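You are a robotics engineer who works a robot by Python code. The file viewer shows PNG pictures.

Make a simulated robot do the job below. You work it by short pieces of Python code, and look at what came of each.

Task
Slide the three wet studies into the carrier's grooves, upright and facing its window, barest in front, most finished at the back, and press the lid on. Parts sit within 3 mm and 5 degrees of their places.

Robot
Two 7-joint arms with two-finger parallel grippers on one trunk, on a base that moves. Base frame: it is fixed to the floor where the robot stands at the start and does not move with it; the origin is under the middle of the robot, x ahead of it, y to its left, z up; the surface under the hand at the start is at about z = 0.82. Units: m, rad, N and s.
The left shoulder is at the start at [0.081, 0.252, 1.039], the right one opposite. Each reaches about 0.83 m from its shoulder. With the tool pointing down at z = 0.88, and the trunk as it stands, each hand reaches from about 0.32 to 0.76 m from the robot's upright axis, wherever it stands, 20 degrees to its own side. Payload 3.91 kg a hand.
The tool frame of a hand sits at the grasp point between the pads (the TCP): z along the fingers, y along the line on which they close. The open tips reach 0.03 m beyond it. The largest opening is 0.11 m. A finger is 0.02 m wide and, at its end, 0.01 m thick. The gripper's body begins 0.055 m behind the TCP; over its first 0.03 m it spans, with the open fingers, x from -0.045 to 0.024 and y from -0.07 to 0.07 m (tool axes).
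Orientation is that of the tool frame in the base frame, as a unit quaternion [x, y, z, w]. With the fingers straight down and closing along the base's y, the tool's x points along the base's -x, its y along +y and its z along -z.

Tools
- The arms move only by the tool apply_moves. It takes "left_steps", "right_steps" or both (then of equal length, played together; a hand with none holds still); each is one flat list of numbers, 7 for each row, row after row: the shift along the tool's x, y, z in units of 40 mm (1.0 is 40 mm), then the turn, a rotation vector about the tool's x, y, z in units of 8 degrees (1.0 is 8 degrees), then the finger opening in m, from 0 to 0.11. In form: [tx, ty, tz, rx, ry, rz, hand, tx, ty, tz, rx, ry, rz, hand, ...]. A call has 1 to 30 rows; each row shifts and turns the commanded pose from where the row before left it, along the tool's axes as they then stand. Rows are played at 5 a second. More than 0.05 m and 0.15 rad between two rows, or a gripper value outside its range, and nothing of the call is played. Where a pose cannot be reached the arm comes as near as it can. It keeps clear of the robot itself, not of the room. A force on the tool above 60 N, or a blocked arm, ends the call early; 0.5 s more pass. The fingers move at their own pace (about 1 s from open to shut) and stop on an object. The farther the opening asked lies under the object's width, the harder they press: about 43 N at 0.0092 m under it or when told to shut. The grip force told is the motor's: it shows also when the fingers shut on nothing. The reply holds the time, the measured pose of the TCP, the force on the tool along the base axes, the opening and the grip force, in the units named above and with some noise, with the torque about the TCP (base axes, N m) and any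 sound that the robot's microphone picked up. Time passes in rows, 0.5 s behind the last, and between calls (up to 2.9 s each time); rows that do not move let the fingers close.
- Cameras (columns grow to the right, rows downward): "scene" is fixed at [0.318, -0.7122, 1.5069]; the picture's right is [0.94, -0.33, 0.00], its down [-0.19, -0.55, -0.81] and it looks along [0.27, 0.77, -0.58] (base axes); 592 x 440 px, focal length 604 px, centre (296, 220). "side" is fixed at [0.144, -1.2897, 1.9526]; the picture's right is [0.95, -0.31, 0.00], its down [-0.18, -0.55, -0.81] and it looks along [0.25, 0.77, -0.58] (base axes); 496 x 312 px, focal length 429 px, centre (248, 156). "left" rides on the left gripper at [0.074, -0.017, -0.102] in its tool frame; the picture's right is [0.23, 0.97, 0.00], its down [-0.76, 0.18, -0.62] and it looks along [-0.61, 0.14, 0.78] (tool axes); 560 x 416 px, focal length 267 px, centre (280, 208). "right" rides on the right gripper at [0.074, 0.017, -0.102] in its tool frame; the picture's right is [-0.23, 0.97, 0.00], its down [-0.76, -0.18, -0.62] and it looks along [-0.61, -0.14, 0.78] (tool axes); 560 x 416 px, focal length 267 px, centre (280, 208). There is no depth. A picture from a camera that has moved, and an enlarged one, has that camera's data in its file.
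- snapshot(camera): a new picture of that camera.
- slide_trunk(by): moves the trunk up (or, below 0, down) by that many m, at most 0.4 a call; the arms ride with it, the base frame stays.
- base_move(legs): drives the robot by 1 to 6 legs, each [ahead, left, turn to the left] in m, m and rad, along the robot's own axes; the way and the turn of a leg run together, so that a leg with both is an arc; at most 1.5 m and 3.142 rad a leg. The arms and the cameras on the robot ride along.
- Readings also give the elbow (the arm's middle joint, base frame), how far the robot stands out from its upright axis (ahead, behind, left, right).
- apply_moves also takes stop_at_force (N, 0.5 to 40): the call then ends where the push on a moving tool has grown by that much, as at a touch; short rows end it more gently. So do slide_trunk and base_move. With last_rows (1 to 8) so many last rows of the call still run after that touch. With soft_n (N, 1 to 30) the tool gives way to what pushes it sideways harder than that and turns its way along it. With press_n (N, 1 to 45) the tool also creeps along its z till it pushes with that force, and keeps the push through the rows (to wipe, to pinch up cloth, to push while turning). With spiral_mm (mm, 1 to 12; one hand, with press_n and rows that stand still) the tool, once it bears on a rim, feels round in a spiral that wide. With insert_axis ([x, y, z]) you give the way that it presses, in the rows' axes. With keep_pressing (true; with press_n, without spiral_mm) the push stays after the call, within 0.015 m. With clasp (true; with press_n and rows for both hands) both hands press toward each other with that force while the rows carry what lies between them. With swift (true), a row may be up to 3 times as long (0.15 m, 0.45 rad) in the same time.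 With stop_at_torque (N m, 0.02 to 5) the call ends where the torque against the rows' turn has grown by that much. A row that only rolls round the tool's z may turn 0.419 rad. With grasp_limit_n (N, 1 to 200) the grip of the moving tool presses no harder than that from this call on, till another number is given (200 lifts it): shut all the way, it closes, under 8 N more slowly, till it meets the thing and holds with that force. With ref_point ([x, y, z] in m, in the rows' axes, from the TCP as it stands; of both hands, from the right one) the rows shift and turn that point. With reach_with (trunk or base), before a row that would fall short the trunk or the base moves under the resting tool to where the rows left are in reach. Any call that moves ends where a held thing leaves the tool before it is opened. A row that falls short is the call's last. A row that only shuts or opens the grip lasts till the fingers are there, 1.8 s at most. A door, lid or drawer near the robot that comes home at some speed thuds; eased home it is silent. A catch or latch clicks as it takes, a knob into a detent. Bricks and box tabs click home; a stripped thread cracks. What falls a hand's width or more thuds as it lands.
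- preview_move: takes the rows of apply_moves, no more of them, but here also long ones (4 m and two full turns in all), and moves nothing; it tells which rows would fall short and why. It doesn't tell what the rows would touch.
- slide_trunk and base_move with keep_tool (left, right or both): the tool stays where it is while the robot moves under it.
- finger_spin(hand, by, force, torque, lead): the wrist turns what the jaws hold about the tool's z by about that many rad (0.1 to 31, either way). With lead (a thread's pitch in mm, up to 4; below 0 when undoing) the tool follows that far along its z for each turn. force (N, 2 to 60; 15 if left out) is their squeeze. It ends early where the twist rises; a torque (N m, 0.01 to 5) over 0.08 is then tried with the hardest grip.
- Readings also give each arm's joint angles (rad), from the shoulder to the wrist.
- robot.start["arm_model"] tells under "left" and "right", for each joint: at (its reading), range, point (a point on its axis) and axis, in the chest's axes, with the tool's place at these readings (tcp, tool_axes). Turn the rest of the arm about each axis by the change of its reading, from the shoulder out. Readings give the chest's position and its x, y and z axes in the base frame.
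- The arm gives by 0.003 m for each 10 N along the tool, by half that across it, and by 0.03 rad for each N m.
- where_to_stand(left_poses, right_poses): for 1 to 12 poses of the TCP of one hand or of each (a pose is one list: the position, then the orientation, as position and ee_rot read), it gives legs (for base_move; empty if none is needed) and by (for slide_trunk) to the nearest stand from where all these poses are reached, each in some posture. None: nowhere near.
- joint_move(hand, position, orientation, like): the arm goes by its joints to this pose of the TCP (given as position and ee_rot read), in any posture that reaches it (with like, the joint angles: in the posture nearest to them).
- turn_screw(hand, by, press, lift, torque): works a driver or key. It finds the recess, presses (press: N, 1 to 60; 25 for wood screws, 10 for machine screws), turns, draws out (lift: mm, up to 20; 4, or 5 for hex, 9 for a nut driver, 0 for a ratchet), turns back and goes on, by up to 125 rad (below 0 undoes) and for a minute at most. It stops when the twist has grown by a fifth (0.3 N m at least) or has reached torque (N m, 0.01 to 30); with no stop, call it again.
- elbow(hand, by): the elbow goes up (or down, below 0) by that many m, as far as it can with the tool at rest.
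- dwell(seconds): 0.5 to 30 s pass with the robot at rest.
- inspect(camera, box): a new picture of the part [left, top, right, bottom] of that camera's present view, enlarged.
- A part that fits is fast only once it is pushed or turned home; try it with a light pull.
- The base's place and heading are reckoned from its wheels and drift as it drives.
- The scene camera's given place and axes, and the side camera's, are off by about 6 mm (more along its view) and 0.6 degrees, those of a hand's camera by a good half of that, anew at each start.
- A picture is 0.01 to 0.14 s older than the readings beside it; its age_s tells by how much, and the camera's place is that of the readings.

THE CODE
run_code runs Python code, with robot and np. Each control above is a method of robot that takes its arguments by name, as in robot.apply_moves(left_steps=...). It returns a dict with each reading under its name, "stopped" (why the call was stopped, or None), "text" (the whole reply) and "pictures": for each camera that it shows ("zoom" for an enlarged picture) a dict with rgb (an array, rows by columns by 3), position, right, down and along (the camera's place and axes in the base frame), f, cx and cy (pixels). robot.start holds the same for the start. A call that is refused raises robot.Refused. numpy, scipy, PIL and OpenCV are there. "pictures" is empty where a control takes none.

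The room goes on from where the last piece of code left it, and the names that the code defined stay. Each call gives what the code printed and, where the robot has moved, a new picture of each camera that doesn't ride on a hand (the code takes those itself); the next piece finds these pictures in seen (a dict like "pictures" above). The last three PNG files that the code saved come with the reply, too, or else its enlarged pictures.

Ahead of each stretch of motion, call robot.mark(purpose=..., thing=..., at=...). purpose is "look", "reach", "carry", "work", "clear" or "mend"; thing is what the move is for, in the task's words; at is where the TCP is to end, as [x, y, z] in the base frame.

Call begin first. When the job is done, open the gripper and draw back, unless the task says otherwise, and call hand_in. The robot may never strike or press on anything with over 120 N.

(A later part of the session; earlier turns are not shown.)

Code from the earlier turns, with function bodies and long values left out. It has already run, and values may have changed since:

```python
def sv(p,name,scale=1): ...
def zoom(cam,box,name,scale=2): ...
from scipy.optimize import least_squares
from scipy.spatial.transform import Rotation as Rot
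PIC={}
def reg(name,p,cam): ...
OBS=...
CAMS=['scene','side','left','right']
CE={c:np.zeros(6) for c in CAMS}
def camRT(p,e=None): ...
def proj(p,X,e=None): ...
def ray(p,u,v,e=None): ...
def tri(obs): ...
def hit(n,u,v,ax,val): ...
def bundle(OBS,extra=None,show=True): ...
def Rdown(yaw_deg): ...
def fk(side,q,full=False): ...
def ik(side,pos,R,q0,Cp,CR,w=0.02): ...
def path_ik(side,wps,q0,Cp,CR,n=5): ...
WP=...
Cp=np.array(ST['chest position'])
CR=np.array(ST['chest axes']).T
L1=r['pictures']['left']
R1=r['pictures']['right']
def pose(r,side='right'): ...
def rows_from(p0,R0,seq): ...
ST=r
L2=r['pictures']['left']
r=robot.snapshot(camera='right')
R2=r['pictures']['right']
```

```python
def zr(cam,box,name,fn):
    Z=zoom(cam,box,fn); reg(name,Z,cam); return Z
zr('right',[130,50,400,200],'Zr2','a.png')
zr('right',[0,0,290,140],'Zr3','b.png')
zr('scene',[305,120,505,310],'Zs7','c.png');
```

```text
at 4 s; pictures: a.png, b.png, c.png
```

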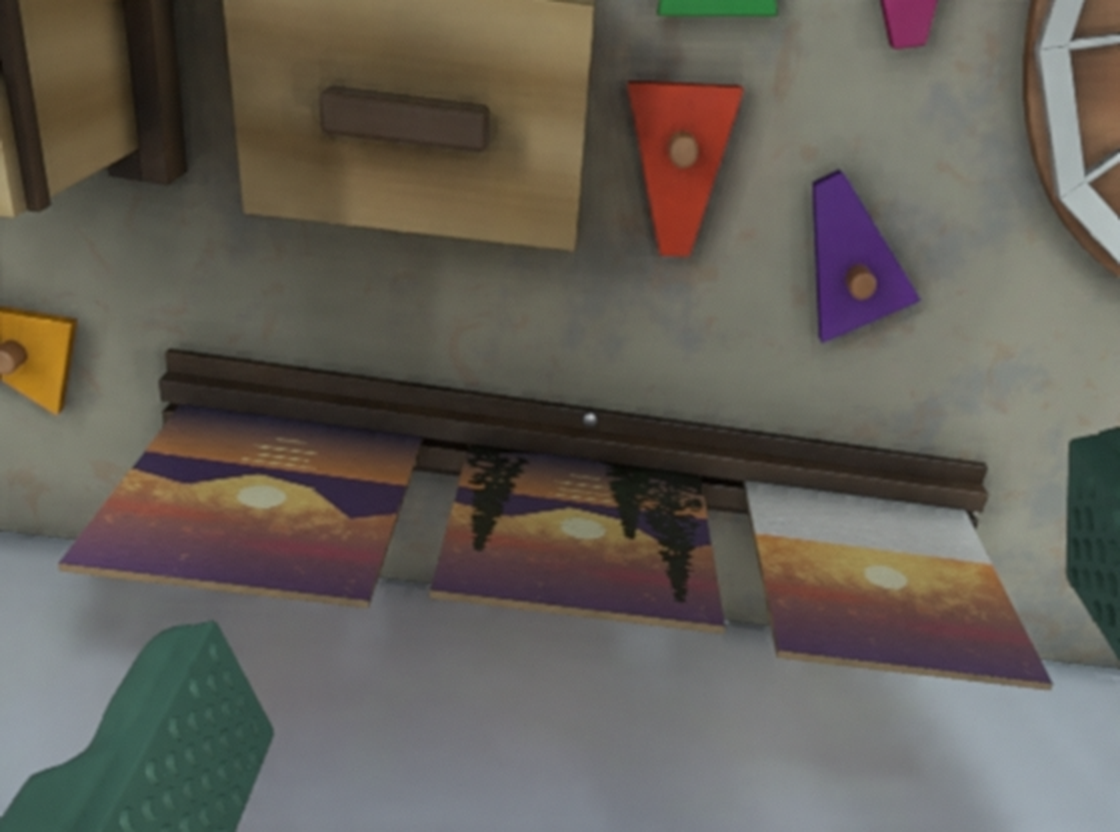

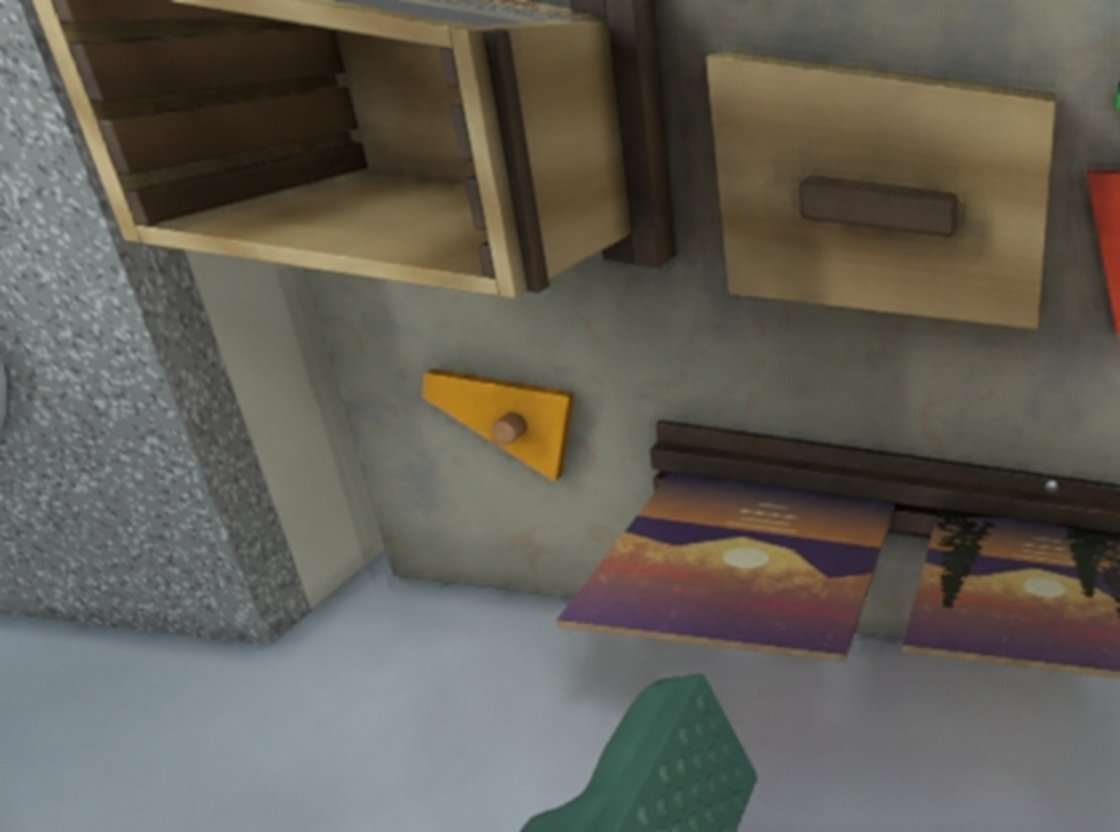

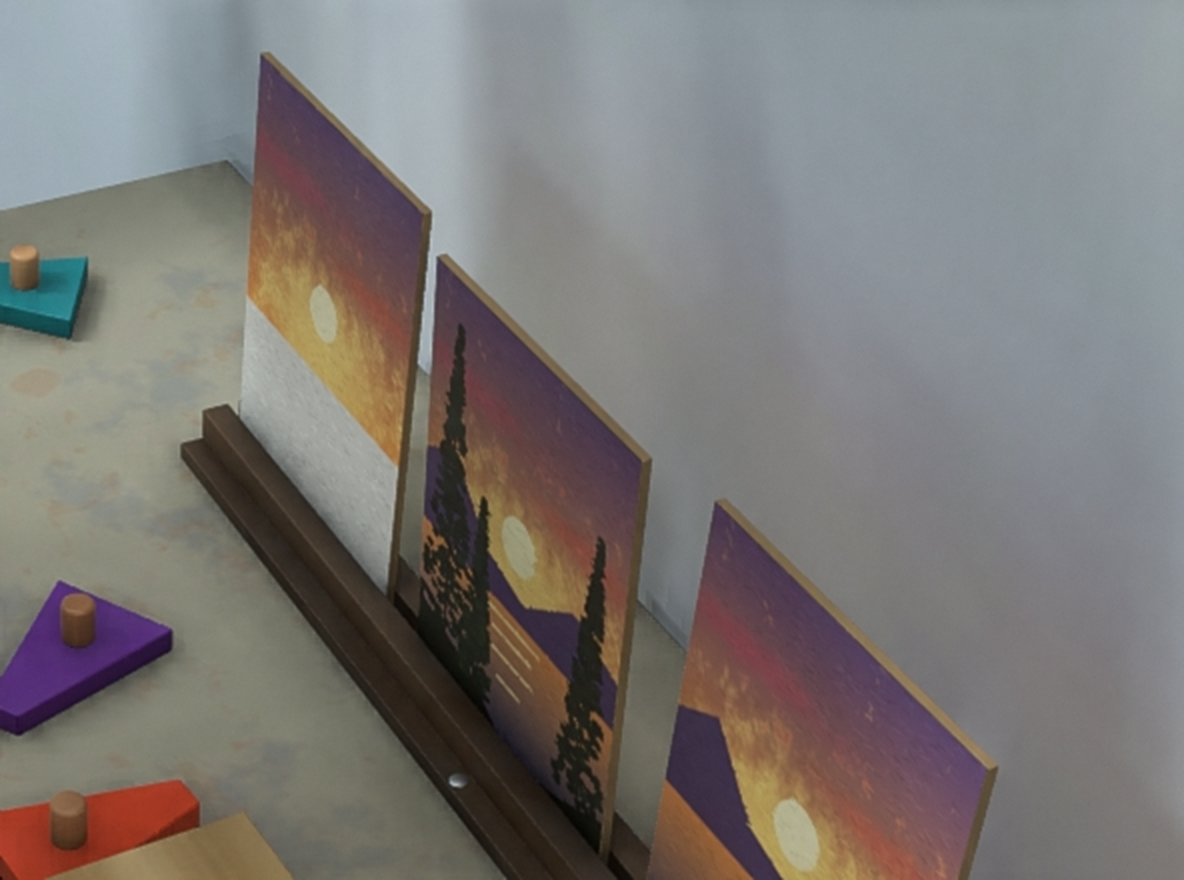

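```python
Ps=[];Qs=[];Cs=[];Ms=[]
for i in range(8):
    r=robot.snapshot(camera='right'); p=r['pictures']['right']
    if i==0: print(r.keys(), r['text'])
    Rc=np.array([p['right'],p['down'],p['along']]).T
    Cs.append(np.r_[p['position'],p['along'],p['right']])
print(np.array(Cs))
```

```text
dict_keys(['stopped', 'text', 'taken', 'pictures']) taken
[[ 0.4412 -0.1053  1.4183  0.6095  0.1276 -0.7824 -0.2017  0.9794  0.0026]
 [ 0.4412 -0.1053  1.4183  0.6095  0.1276 -0.7824 -0.2017  0.9794  0.0026]
 [ 0.4412 -0.1053  1.4183  0.6095  0.1276 -0.7824 -0.2017  0.9794  0.0026]
 [ 0.4412 -0.1053  1.4183  0.6095  0.1276 -0.7824 -0.2017  0.9794  0.0026]
 [ 0.4412 -0.1053  1.4183  0.6095  0.1276 -0.7824 -0.2017  0.9794  0.0026]
 [ 0.4412 -0.1053  1.4183  0.6095  0.1276 -0.7824 -0.2017  0.9794  0.0026]
 [ 0.4412 -0.1053  1.4183  0.6095  0.1276 -0.7824 -0.2017  0.9794  0.0026]
 [ 0.4412 -0.1053  1.4183  0.6095  0.1276 -0.7824 -0.2017  0.9794  0.0026]]
at 4 s; pictures: none, as the robot has not moved
```

```python
GRP={'L0':'l0','Zl1':'l0','Zl2':'l0','R0':'r0','Zr1':'r0','L1':'l1','R1':'r1','L2':'l2','R2':'r2','Zr2':'r2','Zr3':'r2'}
OLD={'l0','r0','l1','r1'}
PE={}; DD=np.zeros(3)
def camRT(p,e=None,pe=None,D=None):
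    if '_R' not in p:
        R=np.array([p['right'],p['down'],p['along']],float).T
        U,_,Vt=np.linalg.svd(R); p['_R']=U@Vt
    R=p['_R']; t=np.array(p['position'],float)
    g=p.get('grp')
    if e is None: e=CE[p['cam']]
    if pe is None: pe=PE.get(g,np.zeros(6))
    if D is None: D=DD
    e=e+pe
    R,t=R@Rot.from_rotvec(e[3:]).as_matrix(), t+R@e[:3]
    if p['cam'] in('scene','side') or g in OLD:
        c,s=np.cos(D[2]),np.sin(D[2]);Rz=np.array([[c,-s,0],[s,c,0],[0,0,1]]); R=Rz@R;t=Rz@t+[D[0],D[1],0]
    return R,t
for n,g in GRP.items(): PIC[n]['grp']=g
def add(n,*o): OBS.setdefault(n,[]).extend(o)
add('A_tl',('Zr2',1049,683),('L1',599,443),('R1',1063,410))
add('A_tr',('Zr2',777,653),('L1',466,428),('L2',92,179))
add('C_tl',('Zr2',723,625),('L1',439,415),('L2',46,141))
add('C_tr',('Zr2',432,592),('R1',770,463))
add('B_tl',('Zr2',370,599),('R1',745,475))
add('B_tr',('Zr2',62,564),('R1',631,499))
add('A_sun',('Zr2',885,577),('L2',240,195),('L1',537,386))
add('C_sun',('Zr2',583,528))
OBS['B_sun']=OBS['B_sun'][:3]; add('B_sun',('Zr2',261,496))
add('screw',('Zr2',590,419),('L2',118,32),('L1',410,301),('R1',777,351))
add('kpur',('Zr2',862,284),('L2',289,25),('L1',527,247),('R1',891,263))
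add('kred',('Zr2',683,151),('L1',433,186))
add('kgrn',('R2',609,24),('L1',439,96),('R1',800,179))
add('kyel',('Zr3',506,431))
add('kteal',('Zs2',186,253),('Zd2',290,126),('L2',492,257),('L1',719,343),('R2',858,285))
add('lBL',('Zr2',575,250),('Zr3',1036,328),('L1',383,230),('R1',765,304))
add('lBR',('Zr2',244,212),('L1',220,210),('R1',637,342))
add('lFL',('Zr3',1054,99),('R1',757,225))
add('lFR',('Zr3',707,58))
add('cBL',('Zr3',515,297),('R1',598,401))
add('cBR',('Zr3',123,239),('R1',470,432))
add('cFL',('Zr3',469,31))
add('rkR',('Zr2',168,348)); add('rkL',('Zr2',986,463))
add('pur1',('Zs2',221,581),('Zr2',822,341),('Zl1',786,96),('L2',273,56))
add('pur2',('Zs2',334,631),('Zr2',919,299),('Zl1',916,44),('L2',335,60))
OBS['pur1'][0],OBS['pur2'][0]=('Zs2',334,631),('Zs2',221,581)
def bundle(OBS,extra=None,show=True,xe0=()):
    global DD
    names=list(OBS); used=sorted({pn for n in names for pn,_,_ in OBS[n]}); gs=sorted({PIC[n].get('grp') for n in used}-{None})
    x0=np.concatenate([np.concatenate([CE[c] for c in CAMS]),DD]+[PE.get(g,np.zeros(6)) for g in gs]+[tri(OBS[n]) for n in names])
    o=27+6*len(gs)
    sig={'scene':(.005,.008),'side':(.005,.008),'left':(.003,.006),'right':(.003,.006)}
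    I={pn:[(i,u/2,v/2) for i,n in enumerate(names) for q,u,v in OBS[n] if q==pn] for pn in used}; I={k:np.array(v) for k,v in I.items()}
    def res(x):
        E={c:x[6*i:6*i+6] for i,c in enumerate(CAMS)}; D=x[24:27]; G={g:x[27+6*i:33+6*i] for i,g in enumerate(gs)}; X=x[o:].reshape(-1,3); out=[]
        for pn in used:
            p=PIC[pn];R,t=camRT(p,E[p['cam']],G.get(p.get('grp'),np.zeros(6)),D); a=I[pn]; c=(X[a[:,0].astype(int)]-t)@R
            out+=[(p['f']*c[:,0]/c[:,2]+p['cx']-a[:,1])/0.6,(p['f']*c[:,1]/c[:,2]+p['cy']-a[:,2])/0.6]
        for c in CAMS: out+=[E[c][:3]/sig[c][0],E[c][3:]/sig[c][1]]
        out+=[D/[.005,.005,.015]]
        for g in gs: out+=[G[g][:3]/.0005,G[g][3:]/.0012]
        if extra: out+=[np.array(extra(dict(zip(names,X))))]
        return np.concatenate(out)
    s=least_squares(res,x0,loss='soft_l1',f_scale=1.5,x_scale=0.001)
    for i,c in enumerate(CAMS): CE[c]=s.x[6*i:6*i+6]
    DD=s.x[24:27]
    for i,g in enumerate(gs): PE[g]=s.x[27+6*i:33+6*i]
    P=dict(zip(names,s.x[o:].reshape(-1,3)))
    if show:
        print(CE,DD,s.cost); print(PE)
        for n in names: print(n,P[n],[round(float(np.linalg.norm(proj(PIC[pn],P[n])*2-[u,v])),1) for pn,u,v in OBS[n]])
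    return P
def extra(P):
    o=[]
    for grp,s in [(['cFL','cBL','cFR','cBR'],.0003),(['lFL','lBL','lFR','lBR'],.0003),(['A_tl','A_tr','B_tl','B_tr','C_tl','C_tr'],.0004),(['kpur','kred','kgrn','kyel','kteal'],.0005),(['lFRb','lFLb','rkR','rkL'],.0007)]:
        z=np.array([P[n][2] for n in grp]); o+=list((z-z.mean())/s)
    o+=list((P['lFR']-P['lFRb'])[:2]/.0003)+list((P['lFL']-P['lFLb'])[:2]/.0003)
    return o
P=bundle(OBS,extra)
```

```text
{'scene': array([-0.0023,  0.002 , -0.0001, -0.0123, -0.0072,  0.0059]), 'side': array([-0.002 , -0.0029,  0.    , -0.0087, -0.0011,  0.0055]), 'left': array([-0.0018, -0.0002,  0.0016, -0.0087,  0.0027, -0.0103]), 'right': array([ 0.0007,  0.0003, -0.0012,  0.0011,  0.0018,  0.0012])} [-0.0008  0.0035 -0.0105] 95.00935975362702
{'l0': array([-0.0001,  0.0001,  0.0003, -0.0007, -0.    , -0.0014]), 'l1': array([-0.0001,  0.0002, -0.0002, -0.0004, -0.0004,  0.0002]), 'l2': array([ 0.0002, -0.0003, -0.    ,  0.0009,  0.0005,  0.0007]), 'r0': array([ 0.    ,  0.    ,  0.    ,  0.0001, -0.0004,  0.0004]), 'r1': array([ 0.0001, -0.0002, -0.0003,  0.0007,  0.0009, -0.0003]), 'r2': array([-0.0001,  0.0002,  0.0003, -0.0007, -0.0003, -0.    ])}
A_tl [0.6773 0.1413 1.0114] [1.0, 0.3, 0.5, 1.5, 1.8, 1.0]
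A_tr [0.6854 0.0168 1.0113] [0.8, 0.5, 1.2, 1.6, 0.1, 1.3]
C_tl [ 0.6775 -0.0096  1.0113] [0.5, 0.5, 3.3, 1.2, 1.8, 0.9]
C_tr [ 0.6855 -0.134   1.0111] [1.5, 0.8, 0.6, 1.0, 1.7]
B_tl [ 0.6951 -0.1596  1.0111] [0.5, 0.3, 0.7, 1.5, 1.2]
B_tr [ 0.703  -0.2845  1.0112] [0.1, 0.5, 1.1, 0.3, 0.8]
A_sun [0.6782 0.0788 0.935 ] [1.1, 0.3, 0.4, 0.8, 2.0, 0.2]
C_sun [ 0.6825 -0.0721  0.9344] [1.3, 1.7, 0.5, 3.2, 0.4]
B_sun [ 0.6964 -0.223   0.9339] [2.5, 3.7, 3.9, 0.8]
screw [ 0.6674 -0.0733  0.8358] [0.6, 0.7, 0.7, 1.2, 0.1, 0.4, 0.5, 0.2, 0.6, 1.0, 0.4]
cFL [ 0.4944 -0.302   0.9864] [0.8, 0.5, 1.1, 0.6, 1.4]
cBL [ 0.5772 -0.2976  0.9866] [0.8, 1.1, 0.5, 0.6, 1.1, 1.4]
cFR [ 0.5017 -0.4407  0.9869] [1.4, 0.7]
cBR [ 0.5851 -0.4366  0.9867] [0.7, 0.7, 1.3, 1.1]
lFL [ 0.4827 -0.1059  0.8713] [0.9, 0.5, 1.0, 2.6, 0.7]
lBL [ 0.5761 -0.0973  0.8715] [0.3, 1.0, 1.5, 1.4, 0.2, 1.1, 0.5]
lFR [ 0.4969 -0.2551  0.8711] [1.6, 0.8, 1.7, 1.7, 1.6]
lBR [ 0.5902 -0.2463  0.8715] [0.8, 0.7, 0.3, 1.6, 1.1]
lFRb [ 0.4972 -0.255   0.8279] [0.5, 1.5, 0.6, 1.8]
lFLb [ 0.4826 -0.106   0.8279] [2.0, 1.9, 2.7]
kpur [0.568  0.0432 0.8543] [0.3, 1.1, 0.8, 2.8, 0.9, 0.5, 0.5, 0.6]
kred [ 0.5292 -0.0553  0.8544] [1.7, 1.7, 0.7, 3.6, 1.2, 0.5]
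kgrn [ 0.4538 -0.0563  0.8542] [3.2, 0.6, 3.8, 1.2, 1.1, 0.2, 1.8]
kyel [ 0.6895 -0.3705  0.8539] [1.8, 1.9, 1.3]
rkR [ 0.6772 -0.2963  0.8276] [1.2, 0.4, 0.7, 1.1, 1.5, 1.8]
rkL [0.6506 0.1497 0.8277] [0.8, 1.3, 0.8, 3.4, 1.4]
hFL [ 0.5262 -0.1433  0.8913] [0.2, 0.3]
hFR [ 0.5323 -0.2096  0.8918] [1.5, 4.1]
ftL [ 0.4808 -0.2902  0.8567] [0.4, 0.9, 0.7, 0.4]
kteal [0.6274 0.2804 0.8543] [0.4, 0.3, 0.3, 1.3, 0.9]
pur1 [0.6026 0.0362 0.8374] [1.0, 1.1, 1.8, 0.6]
pur2 [0.5724 0.0784 0.8372] [0.8, 0.6, 0.9, 0.3]
at 4 s; pictures: none, as the robot has not moved
```

```python
zt=0.8276
u=(P['rkL']-P['rkR']);u[2]=0;u/=np.linalg.norm(u); n=np.array([u[1],-u[0],0]); print('rack yaw',np.degrees(np.arctan2(-u[0],u[1])))
def rk(X): d=X-P['rkR']; return np.array([d@n,d@u,X[2]])
def hitpl(nm,uu,vv,p0,nn):
    t,d=ray(PIC[nm],uu/2,vv/2); return t+d*((p0-t)@nn)/(d@nn)
for nm,uv in [('base front top',(588,828)),('base back bot',(722,790)),('base back top',(724,775)),('rail1 front bot',(621,812)),('rail1 front top',(624,787)),('rail1 back top',(659,776)),('rail2 front top',(672,770)),('rail2 back top',(706,759))]:
    print(nm,rk(hitpl('Zs3',*uv,P['rkR'],u)))
for k in ['A_tl','A_tr','A_sun','C_tl','C_tr','C_sun','B_tl','B_tr','B_sun']: print(k,rk(P[k]))
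print('thick', rk(hit('Zs3',757,330,2,1.0112)),rk(hit('Zs3',767,327,2,1.0112)))
cc=np.mean([P[k] for k in ['cFL','cBL','cFR','cBR']],0)
cy=P['cFL']+P['cBL']-P['cFR']-P['cBR']; cx=P['cBL']+P['cBR']-P['cFL']-P['cFR']
cyaw=(np.arctan2(-cy[0],cy[1])*2+np.arctan2(cx[1],cx[0]))/3; print(cc,np.degrees(cyaw),np.linalg.norm(cx)/2,np.linalg.norm(cy)/2)
def cf(X): return Rot.from_euler('z',-cyaw).apply(X-cc)*1000
Zs8=zr('scene',[328,330,408,390],'Zs8','a.png')
Zs9=zr('scene',[400,395,480,440],'Zs9','b.png')
Zd6=zr('side',[250,195,310,245],'Zd6','c.png')
```

```text
rack yaw 3.415210445578307
base front top [-0.0021 -0.      0.8357]
base back bot [ 0.0466 -0.      0.8283]
base back top [ 0.0458 -0.      0.8355]
rail1 front bot [ 0.009  -0.      0.8373]
rail1 front top [ 0.0079 -0.      0.8491]
rail1 back top [ 0.0203 -0.      0.8478]
rail2 front top [0.0247 0.     0.8483]
rail2 back top [ 0.0369 -0.      0.8472]
A_tl [0.0261 0.4368 1.0114]
A_tr [0.0268 0.312  1.0113]
A_sun [0.0233 0.3743 0.935 ]
C_tl [0.0173 0.2861 1.0113]
C_tr [0.0179 0.1614 1.0111]
C_sun [0.0186 0.2234 0.9344]
B_tl [0.026  0.1354 1.0111]
B_tr [0.0264 0.0102 1.0112]
B_sun [0.0235 0.072  0.9339]
thick [0.0266 0.0102 1.0112] [0.0296 0.0101 1.0112]
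[ 0.5396 -0.3692  0.9867] 3.043169795481449 0.08320674989891186 0.1390964800761015
at 4 s; pictures: a.png, b.png, c.png
```

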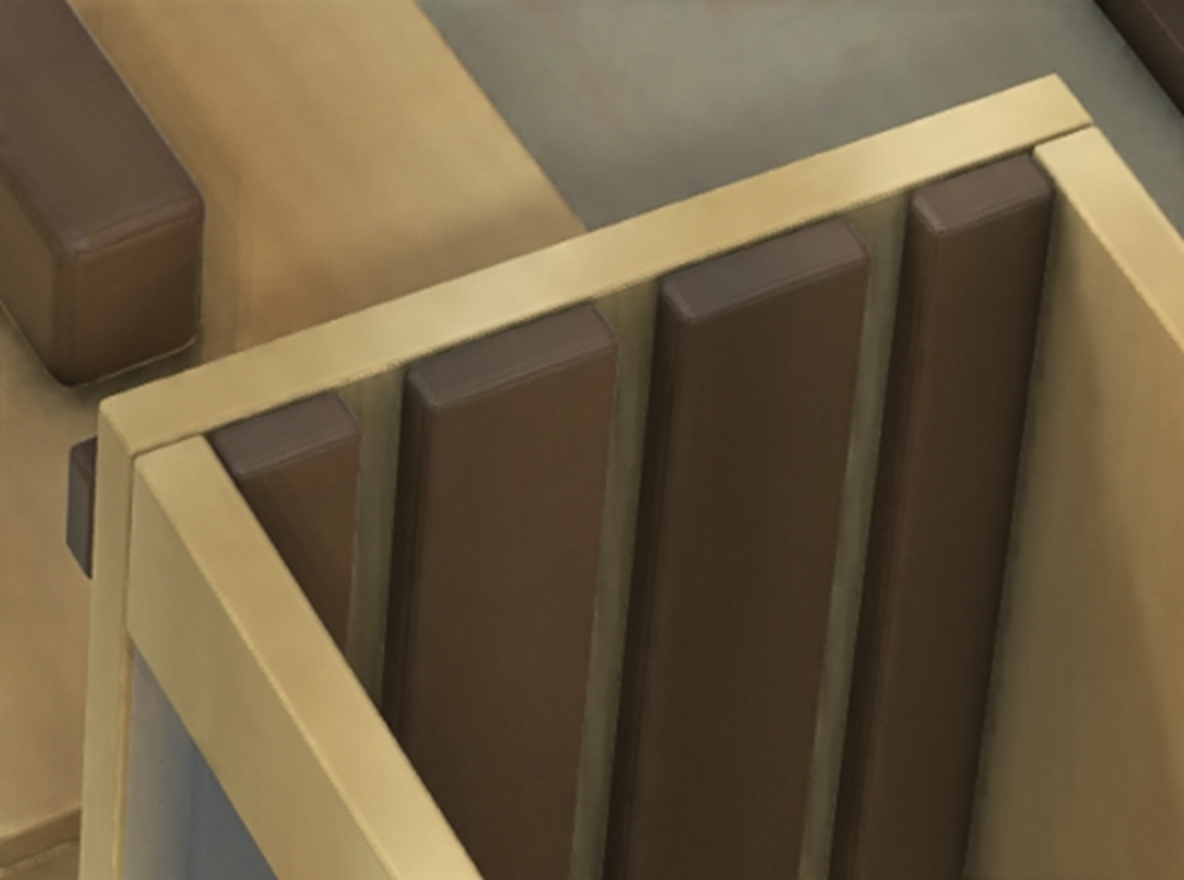

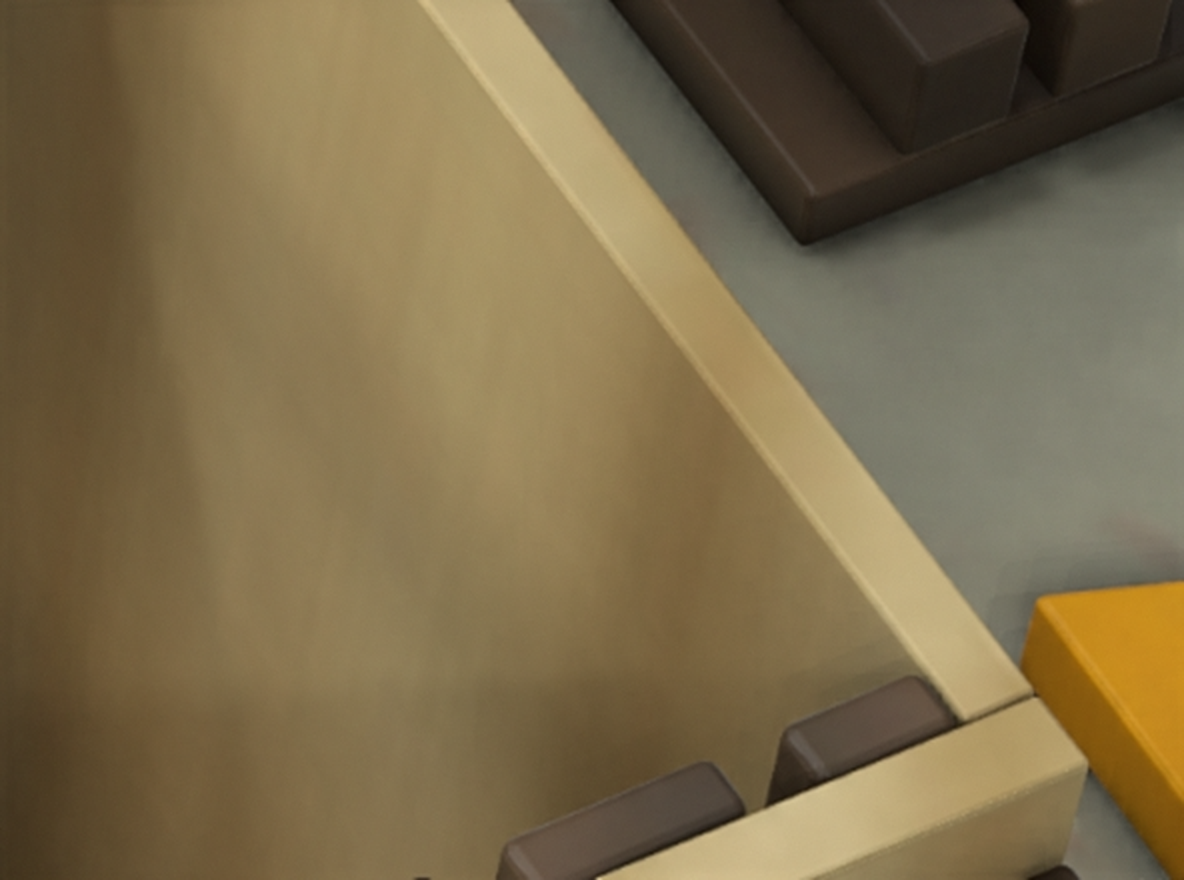

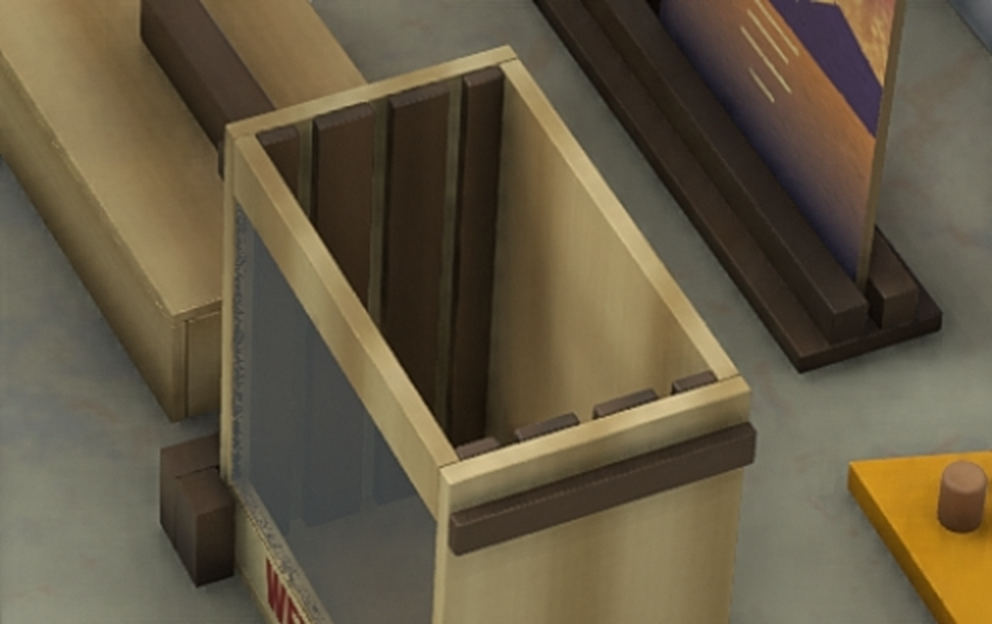

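```python
zc=cc[2]
for nm,pn,uv in [('FL','Zs8',(101,401)),('BL','Zs8',(1054,73)),('in FL','Zs8',(204,435)),('in BL','Zs8',(1034,147)),('seamF','Zs8',(134,459)),('seamB','Zs8',(1094,125)),('in BR','Zs9',(961,722)),('BR','Zs9',(1088,763)),('seamBR','Zs9',(1034,695))]:
    print(nm,cf(hit(pn,*uv,2,zc)).round(1))
for dz in (0,-.001):
  print(dz)
  for nm,pn,uv in [('g1 f','Zs8',(335,391)),('g1 f tip','Zs8',(360,428)),('g1 b','Zs8',(405,371)),('g1 b tip','Zs8',(428,408)),('g2 f','Zs8',(592,302)),('g2 f tip','Zs8',(617,340)),('g2 b','Zs8',(659,281)),('g2 b tip','Zs8',(683,321)),('g3 f','Zs8',(842,218)),('g3 f tip','Zs8',(869,256)),('g3 b','Zs8',(909,195)),('g3 b tip','Zs8',(935,233)),
   ('R g3 b tip','Zs9',(785,728)),('R g3 f tip','Zs9',(711,760)),('R g2 b tip','Zs9',(503,843))]:
    print(nm,cf(hit(pn,*uv,2,zc+dz)).round(1))
# ledge
print('ledge',cf(hitpl('Zd6',455,518,cc+Rot.from_euler('z',cyaw).apply([0,-.0745,0]),Rot.from_euler('z',cyaw).apply([0,1,0]))),cf(hitpl('Zd6',455,555,cc+Rot.from_euler('z',cyaw).apply([0,-.0745,0]),Rot.from_euler('z',cyaw).apply([0,1,0]))))
print('floor',cf(hitpl('Zs1',582,765,cc+Rot.from_euler('z',cyaw).apply([0,.0595,0]),Rot.from_euler('z',cyaw).apply([0,1,0]))))
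```

```text
FL [-41.6  69.3   0. ]
BL [41.4 69.8  0. ]
in FL [-35.9  63.3   0. ]
in BL [36.  63.7  0. ]
seamF [-41.7  63.3   0. ]
seamB [41.5 63.9  0. ]
in BR [ 36.5 -63.5   0. ]
BR [ 42.4 -69.3   0. ]
seamBR [ 42.2 -63.6   0. ]
0
g1 f [-24.9  63.2   0. ]
g1 f tip [-24.8  59.3   0. ]
g1 b [-19.2  62.9   0. ]
g1 b tip [-19.2  59.    0. ]
g2 f [-2.9 63.3  0. ]
g2 f tip [-3.  59.3  0. ]
g2 b [ 2.8 63.2  0. ]
g2 b tip [ 2.5 58.9  0. ]
g3 f [18.7 63.2  0. ]
g3 f tip [18.7 59.   0. ]
g3 b [24.7 63.2  0. ]
g3 b tip [24.6 59.1  0. ]
R g3 b tip [ 25.5 -59.3   0. ]
R g3 f tip [ 19.6 -59.4   0. ]
R g2 b tip [  3.5 -59.3   0. ]
-0.001
g1 f [-24.5  64.   -1. ]
g1 f tip [-24.4  60.   -1. ]
g1 b [-18.7  63.6  -1. ]
g1 b tip [-18.8  59.7  -1. ]
g2 f [-2.5 64.1 -1. ]
g2 f tip [-2.5 60.  -1. ]
g2 b [ 3.2 63.9 -1. ]
g2 b tip [ 3.  59.7 -1. ]
g3 f [19.3 64.  -1. ]
g3 f tip [19.3 59.8 -1. ]
g3 b [25.2 64.  -1. ]
g3 b tip [25.1 59.8 -1. ]
R g3 b tip [ 26.1 -58.7  -1. ]
R g3 f tip [ 20.1 -58.9  -1. ]
R g2 b tip [  4.  -58.8  -1. ]
ledge [-41.0181 -74.5     -8.3336] [-40.5115 -74.5    -21.6893]
floor [  35.5101   59.5    -152.6338]
at 4 s; pictures: none, as the robot has not moved
```

```python
from scipy.interpolate import CubicSpline, PchipInterpolator
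CMD=list(pose(ST)); GR=0.11
def plan(wps,R1=None,g=None,vmax=0.04,wmax=0.13,gfrac=(0,.7),rfrac=(0,1),nmin=2):
    p0,R0=CMD; R1=R0 if R1 is None else R1; g=GR if g is None else g
    pts=np.array([p0]+[np.array(w,float) for w in wps])
    # Bezier-like rounding of corners
    if len(pts)>2:
        for _ in range(4):
            q=[pts[0]]
            for i in range(len(pts)-1):
                a,b=pts[i],pts[i+1]
                if i>0:q.append(.75*a+.25*b)
                if i<len(pts)-2:q.append(.25*a+.75*b)
            q.append(pts[-1]);pts=np.array(q)
    s=np.r_[0,np.cumsum(np.linalg.norm(np.diff(pts,axis=0),axis=1))]; Ltot=s[-1]
    rv=(R0.inv()*R1).as_rotvec()
    def prof(N):
        k=np.arange(N)+.5; v=np.minimum(1,np.minimum(k,N-k)/2.0); return np.cumsum(v)/v.sum()
    N=nmin
    while True:
        f=prof(N); m=np.diff(np.r_[0,f]).max()
        if m*Ltot<=vmax and m*np.linalg.norm(rv)/(rfrac[1]-rfrac[0])<=wmax: break
        N+=1
    seq=[]
    for x in f:
        p=np.array([np.interp(x*Ltot,s,pts[:,j]) for j in range(3)]) if Ltot>0 else p0
        a=np.clip((x-rfrac[0])/(rfrac[1]-rfrac[0]),0,1); b=np.clip((x-gfrac[0])/(gfrac[1]-gfrac[0]),0,1)
        seq.append((p,R0*Rot.from_rotvec(rv*a),GR+(g-GR)*b))
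    return seq
def show(r):
    p,R=pose(r); print('t',r['clock'],'stopped',r['stopped'],'p',p,'cmd-p mm',((CMD[0]-p)*1000).round(1),'rot err deg',np.degrees((CMD[1]*R.inv()).as_rotvec()).round(2),'F',r['right_force'],'T',r['right_wrist_torque'],'w',r['right_gripper_width'],r['right_gripper_force'],'q',r['right_joint angles'],'elbow',r['right_elbow'],'chest',r['chest position'],'base',r['robot x, y, heading'])
    ex=[l for l in r['text'].split('\n') if not any(l.startswith(k) for k in ('clock','left_','right_position','right_ee','right_force:','right_wrist','right_grip','right_joint','right_elbow','trunk travel','robot x','stands','chest'))]
    if ex: print(ex)
def run(seq,**kw):
    global GR,ST
    r=robot.apply_moves(right_steps=rows_from(*CMD,seq),**kw); ST=r
    if r['stopped'] is None: CMD[0],CMD[1]=np.array(seq[-1][0]),seq[-1][1]
    else: CMD[0],CMD[1]=pose(r)
    GR=seq[-1][2]; show(r); return r
def prev(seq): print(robot.preview_move(right_steps=rows_from(*CMD,seq))['text'])
def slot(uu): X=P['rkR']+n*0.0222+u*uu; return X[:2]
gA=slot(0.3744); print(gA)
RA=Rdown(93.5)
seq=plan([[gA[0],gA[1],1.17],[gA[0],gA[1],1.07]],RA,0.032,rfrac=(0,.85)); print(len(seq)); prev(seq)
```

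```text
[0.6771 0.0788]
13
every row is in reach
at 4 s; pictures: scene, side
```

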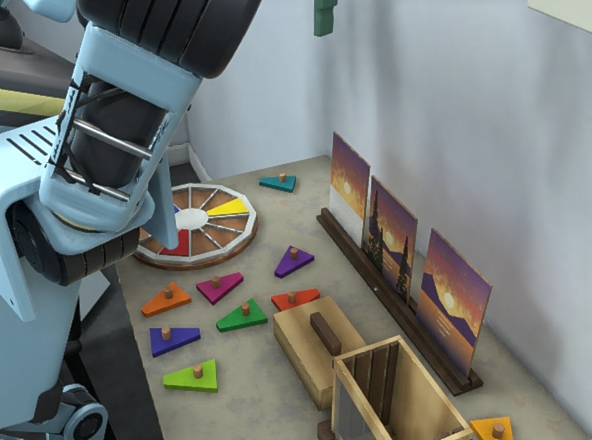

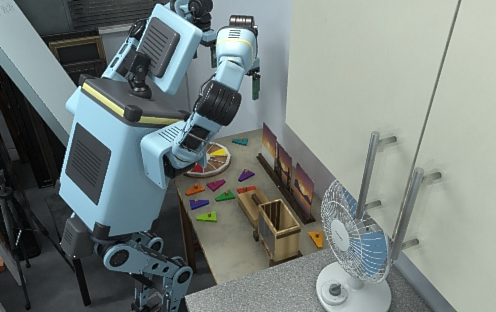

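```python
robot.mark(purpose='reach',thing='barest study',at=[float(gA[0]),float(gA[1]),1.025])
r=run(seq)
def snap(cam,name,fn,grp=None):
    r=robot.snapshot(camera=cam); p=r['pictures'][cam]; sv(p,fn,2); reg(name,p,cam); PIC[name]['grp']=grp; return PIC[name]
def zr(cam,box,name,fn,grp=None):
    Z=zoom(cam,box,fn); reg(name,Z,cam); PIC[name]['grp']=grp; return PIC[name]
snap('right','R3','a.png','r3'); zr('scene',[290,60,420,210],'Zs10','b.png'); snap('left','L3','c.png','l3');
```

```text
t 7.1 stopped None p [0.674  0.0809 1.0706] cmd-p mm [ 3.1 -2.1 -0.6] rot err deg [0.16 0.17 0.18] F [0.3, -1.1, 0.5] T [-0.03, -0.01, -0.03] w 0.0314 0.0 q [-0.813, 2.534, 1.517, 1.545, 1.803, -1.691, -0.253] elbow [0.5848, -0.2144, 1.2184] chest [0.1425, 0.0425, 1.1451] base [0.1011, 0.0227, 0.432]
["right joints allow a turn about the tool's z of: [3.316, -2.793]"]
at 7 s; pictures: scene, side, a.png, b.png, c.png
```

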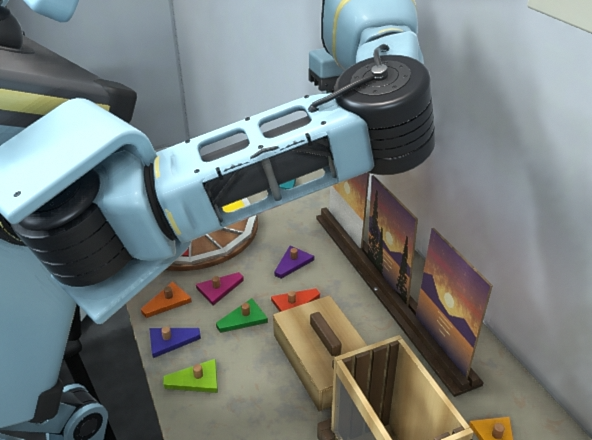

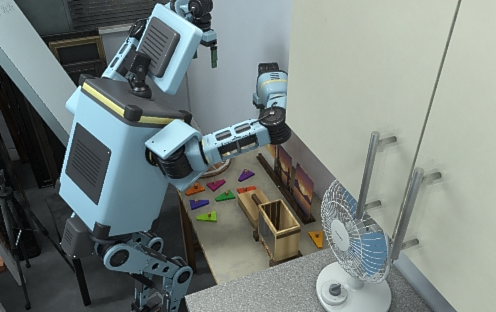

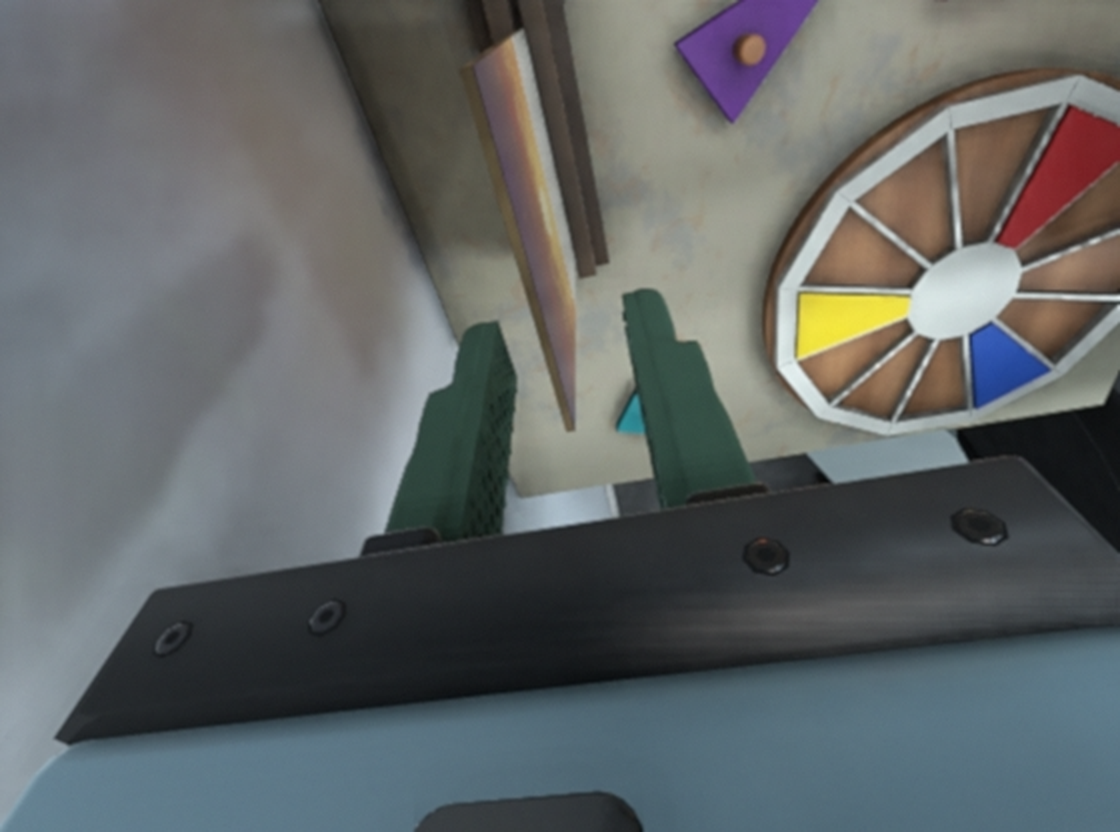

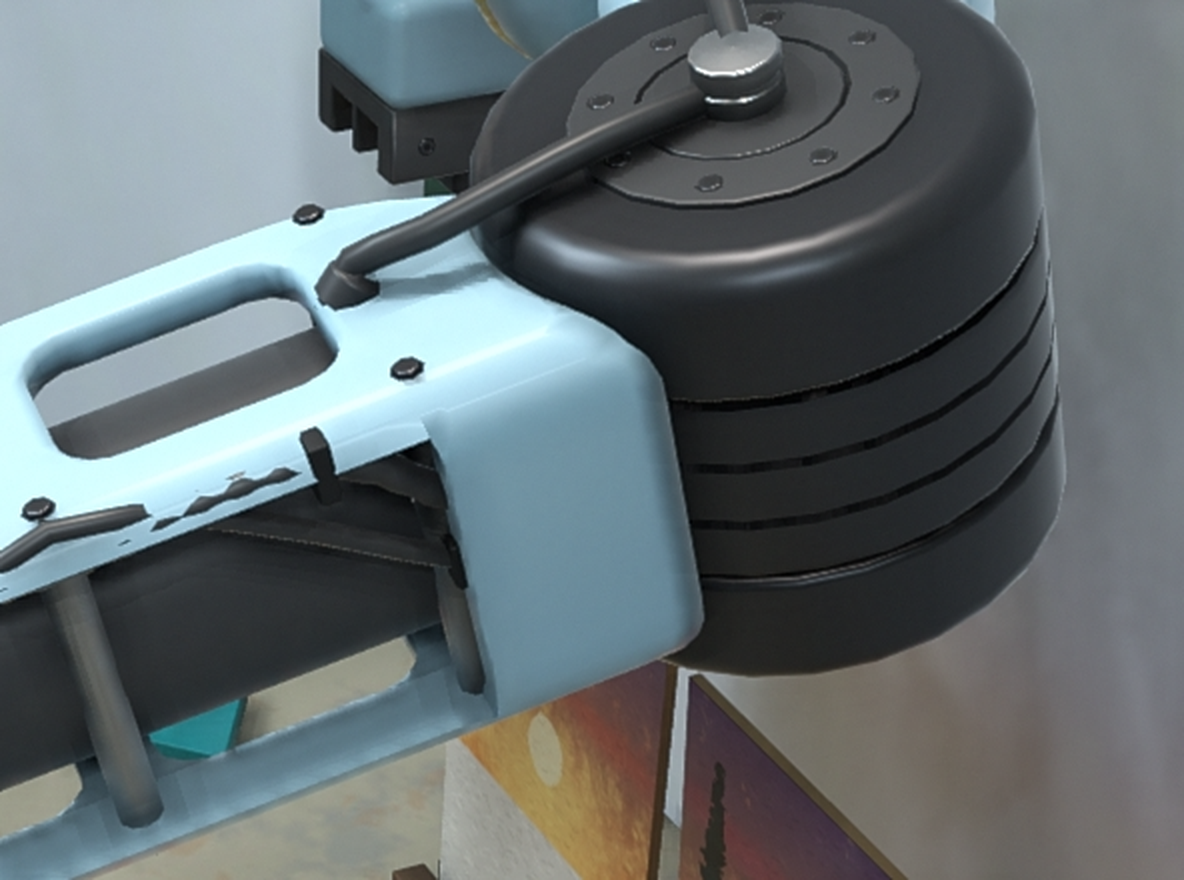

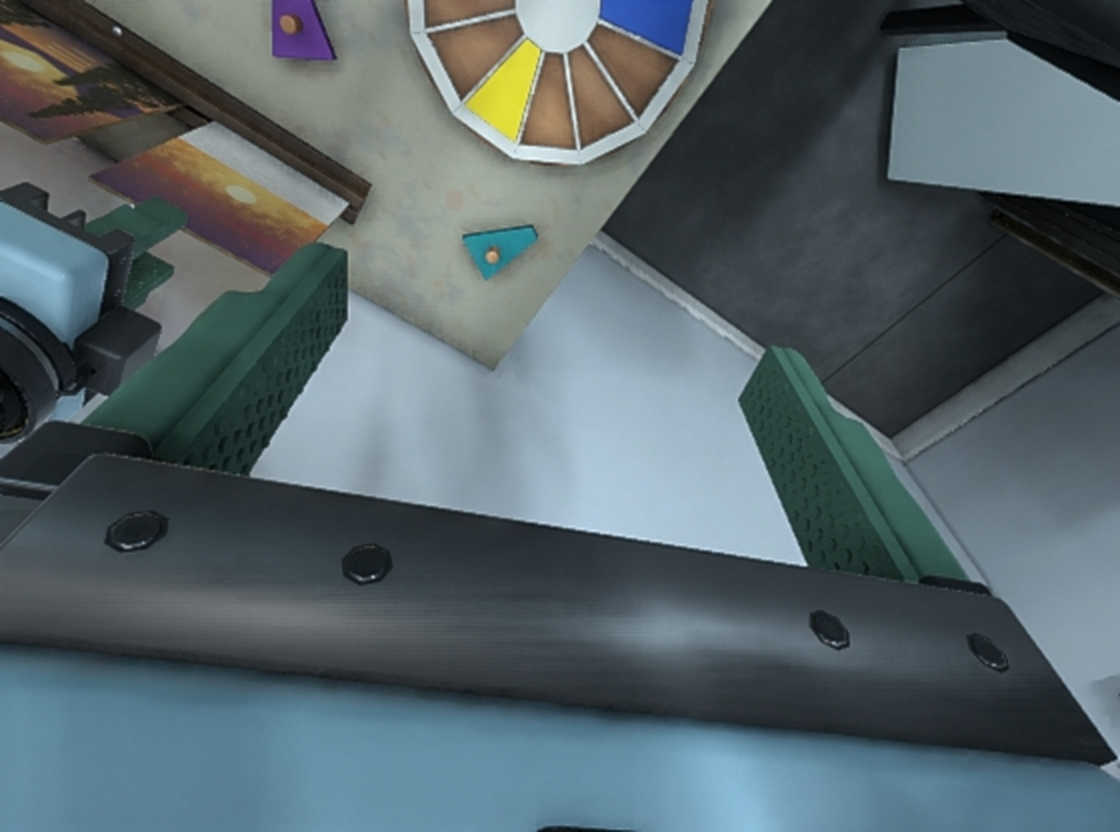

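```python
def fkr(r,side='right'):
    t,R=fk(side,r[side+'_joint angles']); CRr=np.array(r['chest axes']).T
    return CRr@t+np.array(r['chest position']),Rot.from_matrix(CRr@R)
p,R=pose(ST); pc=PIC['R3']; 
print('fk',fkr(ST)[0],'read',p,'cam in tool',R.inv().apply(pc['position']-p),R.inv().apply([pc['right'],pc['down'],pc['along']]))
for k in ['A_tl','A_tr','kpur','pur1','pur2','rkL']: print(k,proj(pc,P[k])*2)
zr('right',[210,0,390,135],'Zr4','a.png','r3'); zr('right',[200,120,380,255],'Zr5','b.png','r3'); zr('left',[20,60,190,190],'Zl4','c.png','l3');
```

```text
fk [0.6743 0.0801 1.0704] read [0.674  0.0809 1.0706] cam in tool [ 0.0765  0.0185 -0.1033] [[-0.2273  0.9738 -0.0019]
 [-0.7619 -0.1792 -0.6223]
 [-0.6063 -0.1401  0.7826]]
A_tl [573.067  434.8426]
A_tr [468.4522  81.0605]
kpur [752.3594  55.1096]
pur1 [676.1886  49.9728]
pur2 [732.726  127.8747]
rkL [608.5066 263.3951]
at 7 s; pictures: a.png, b.png, c.png
```

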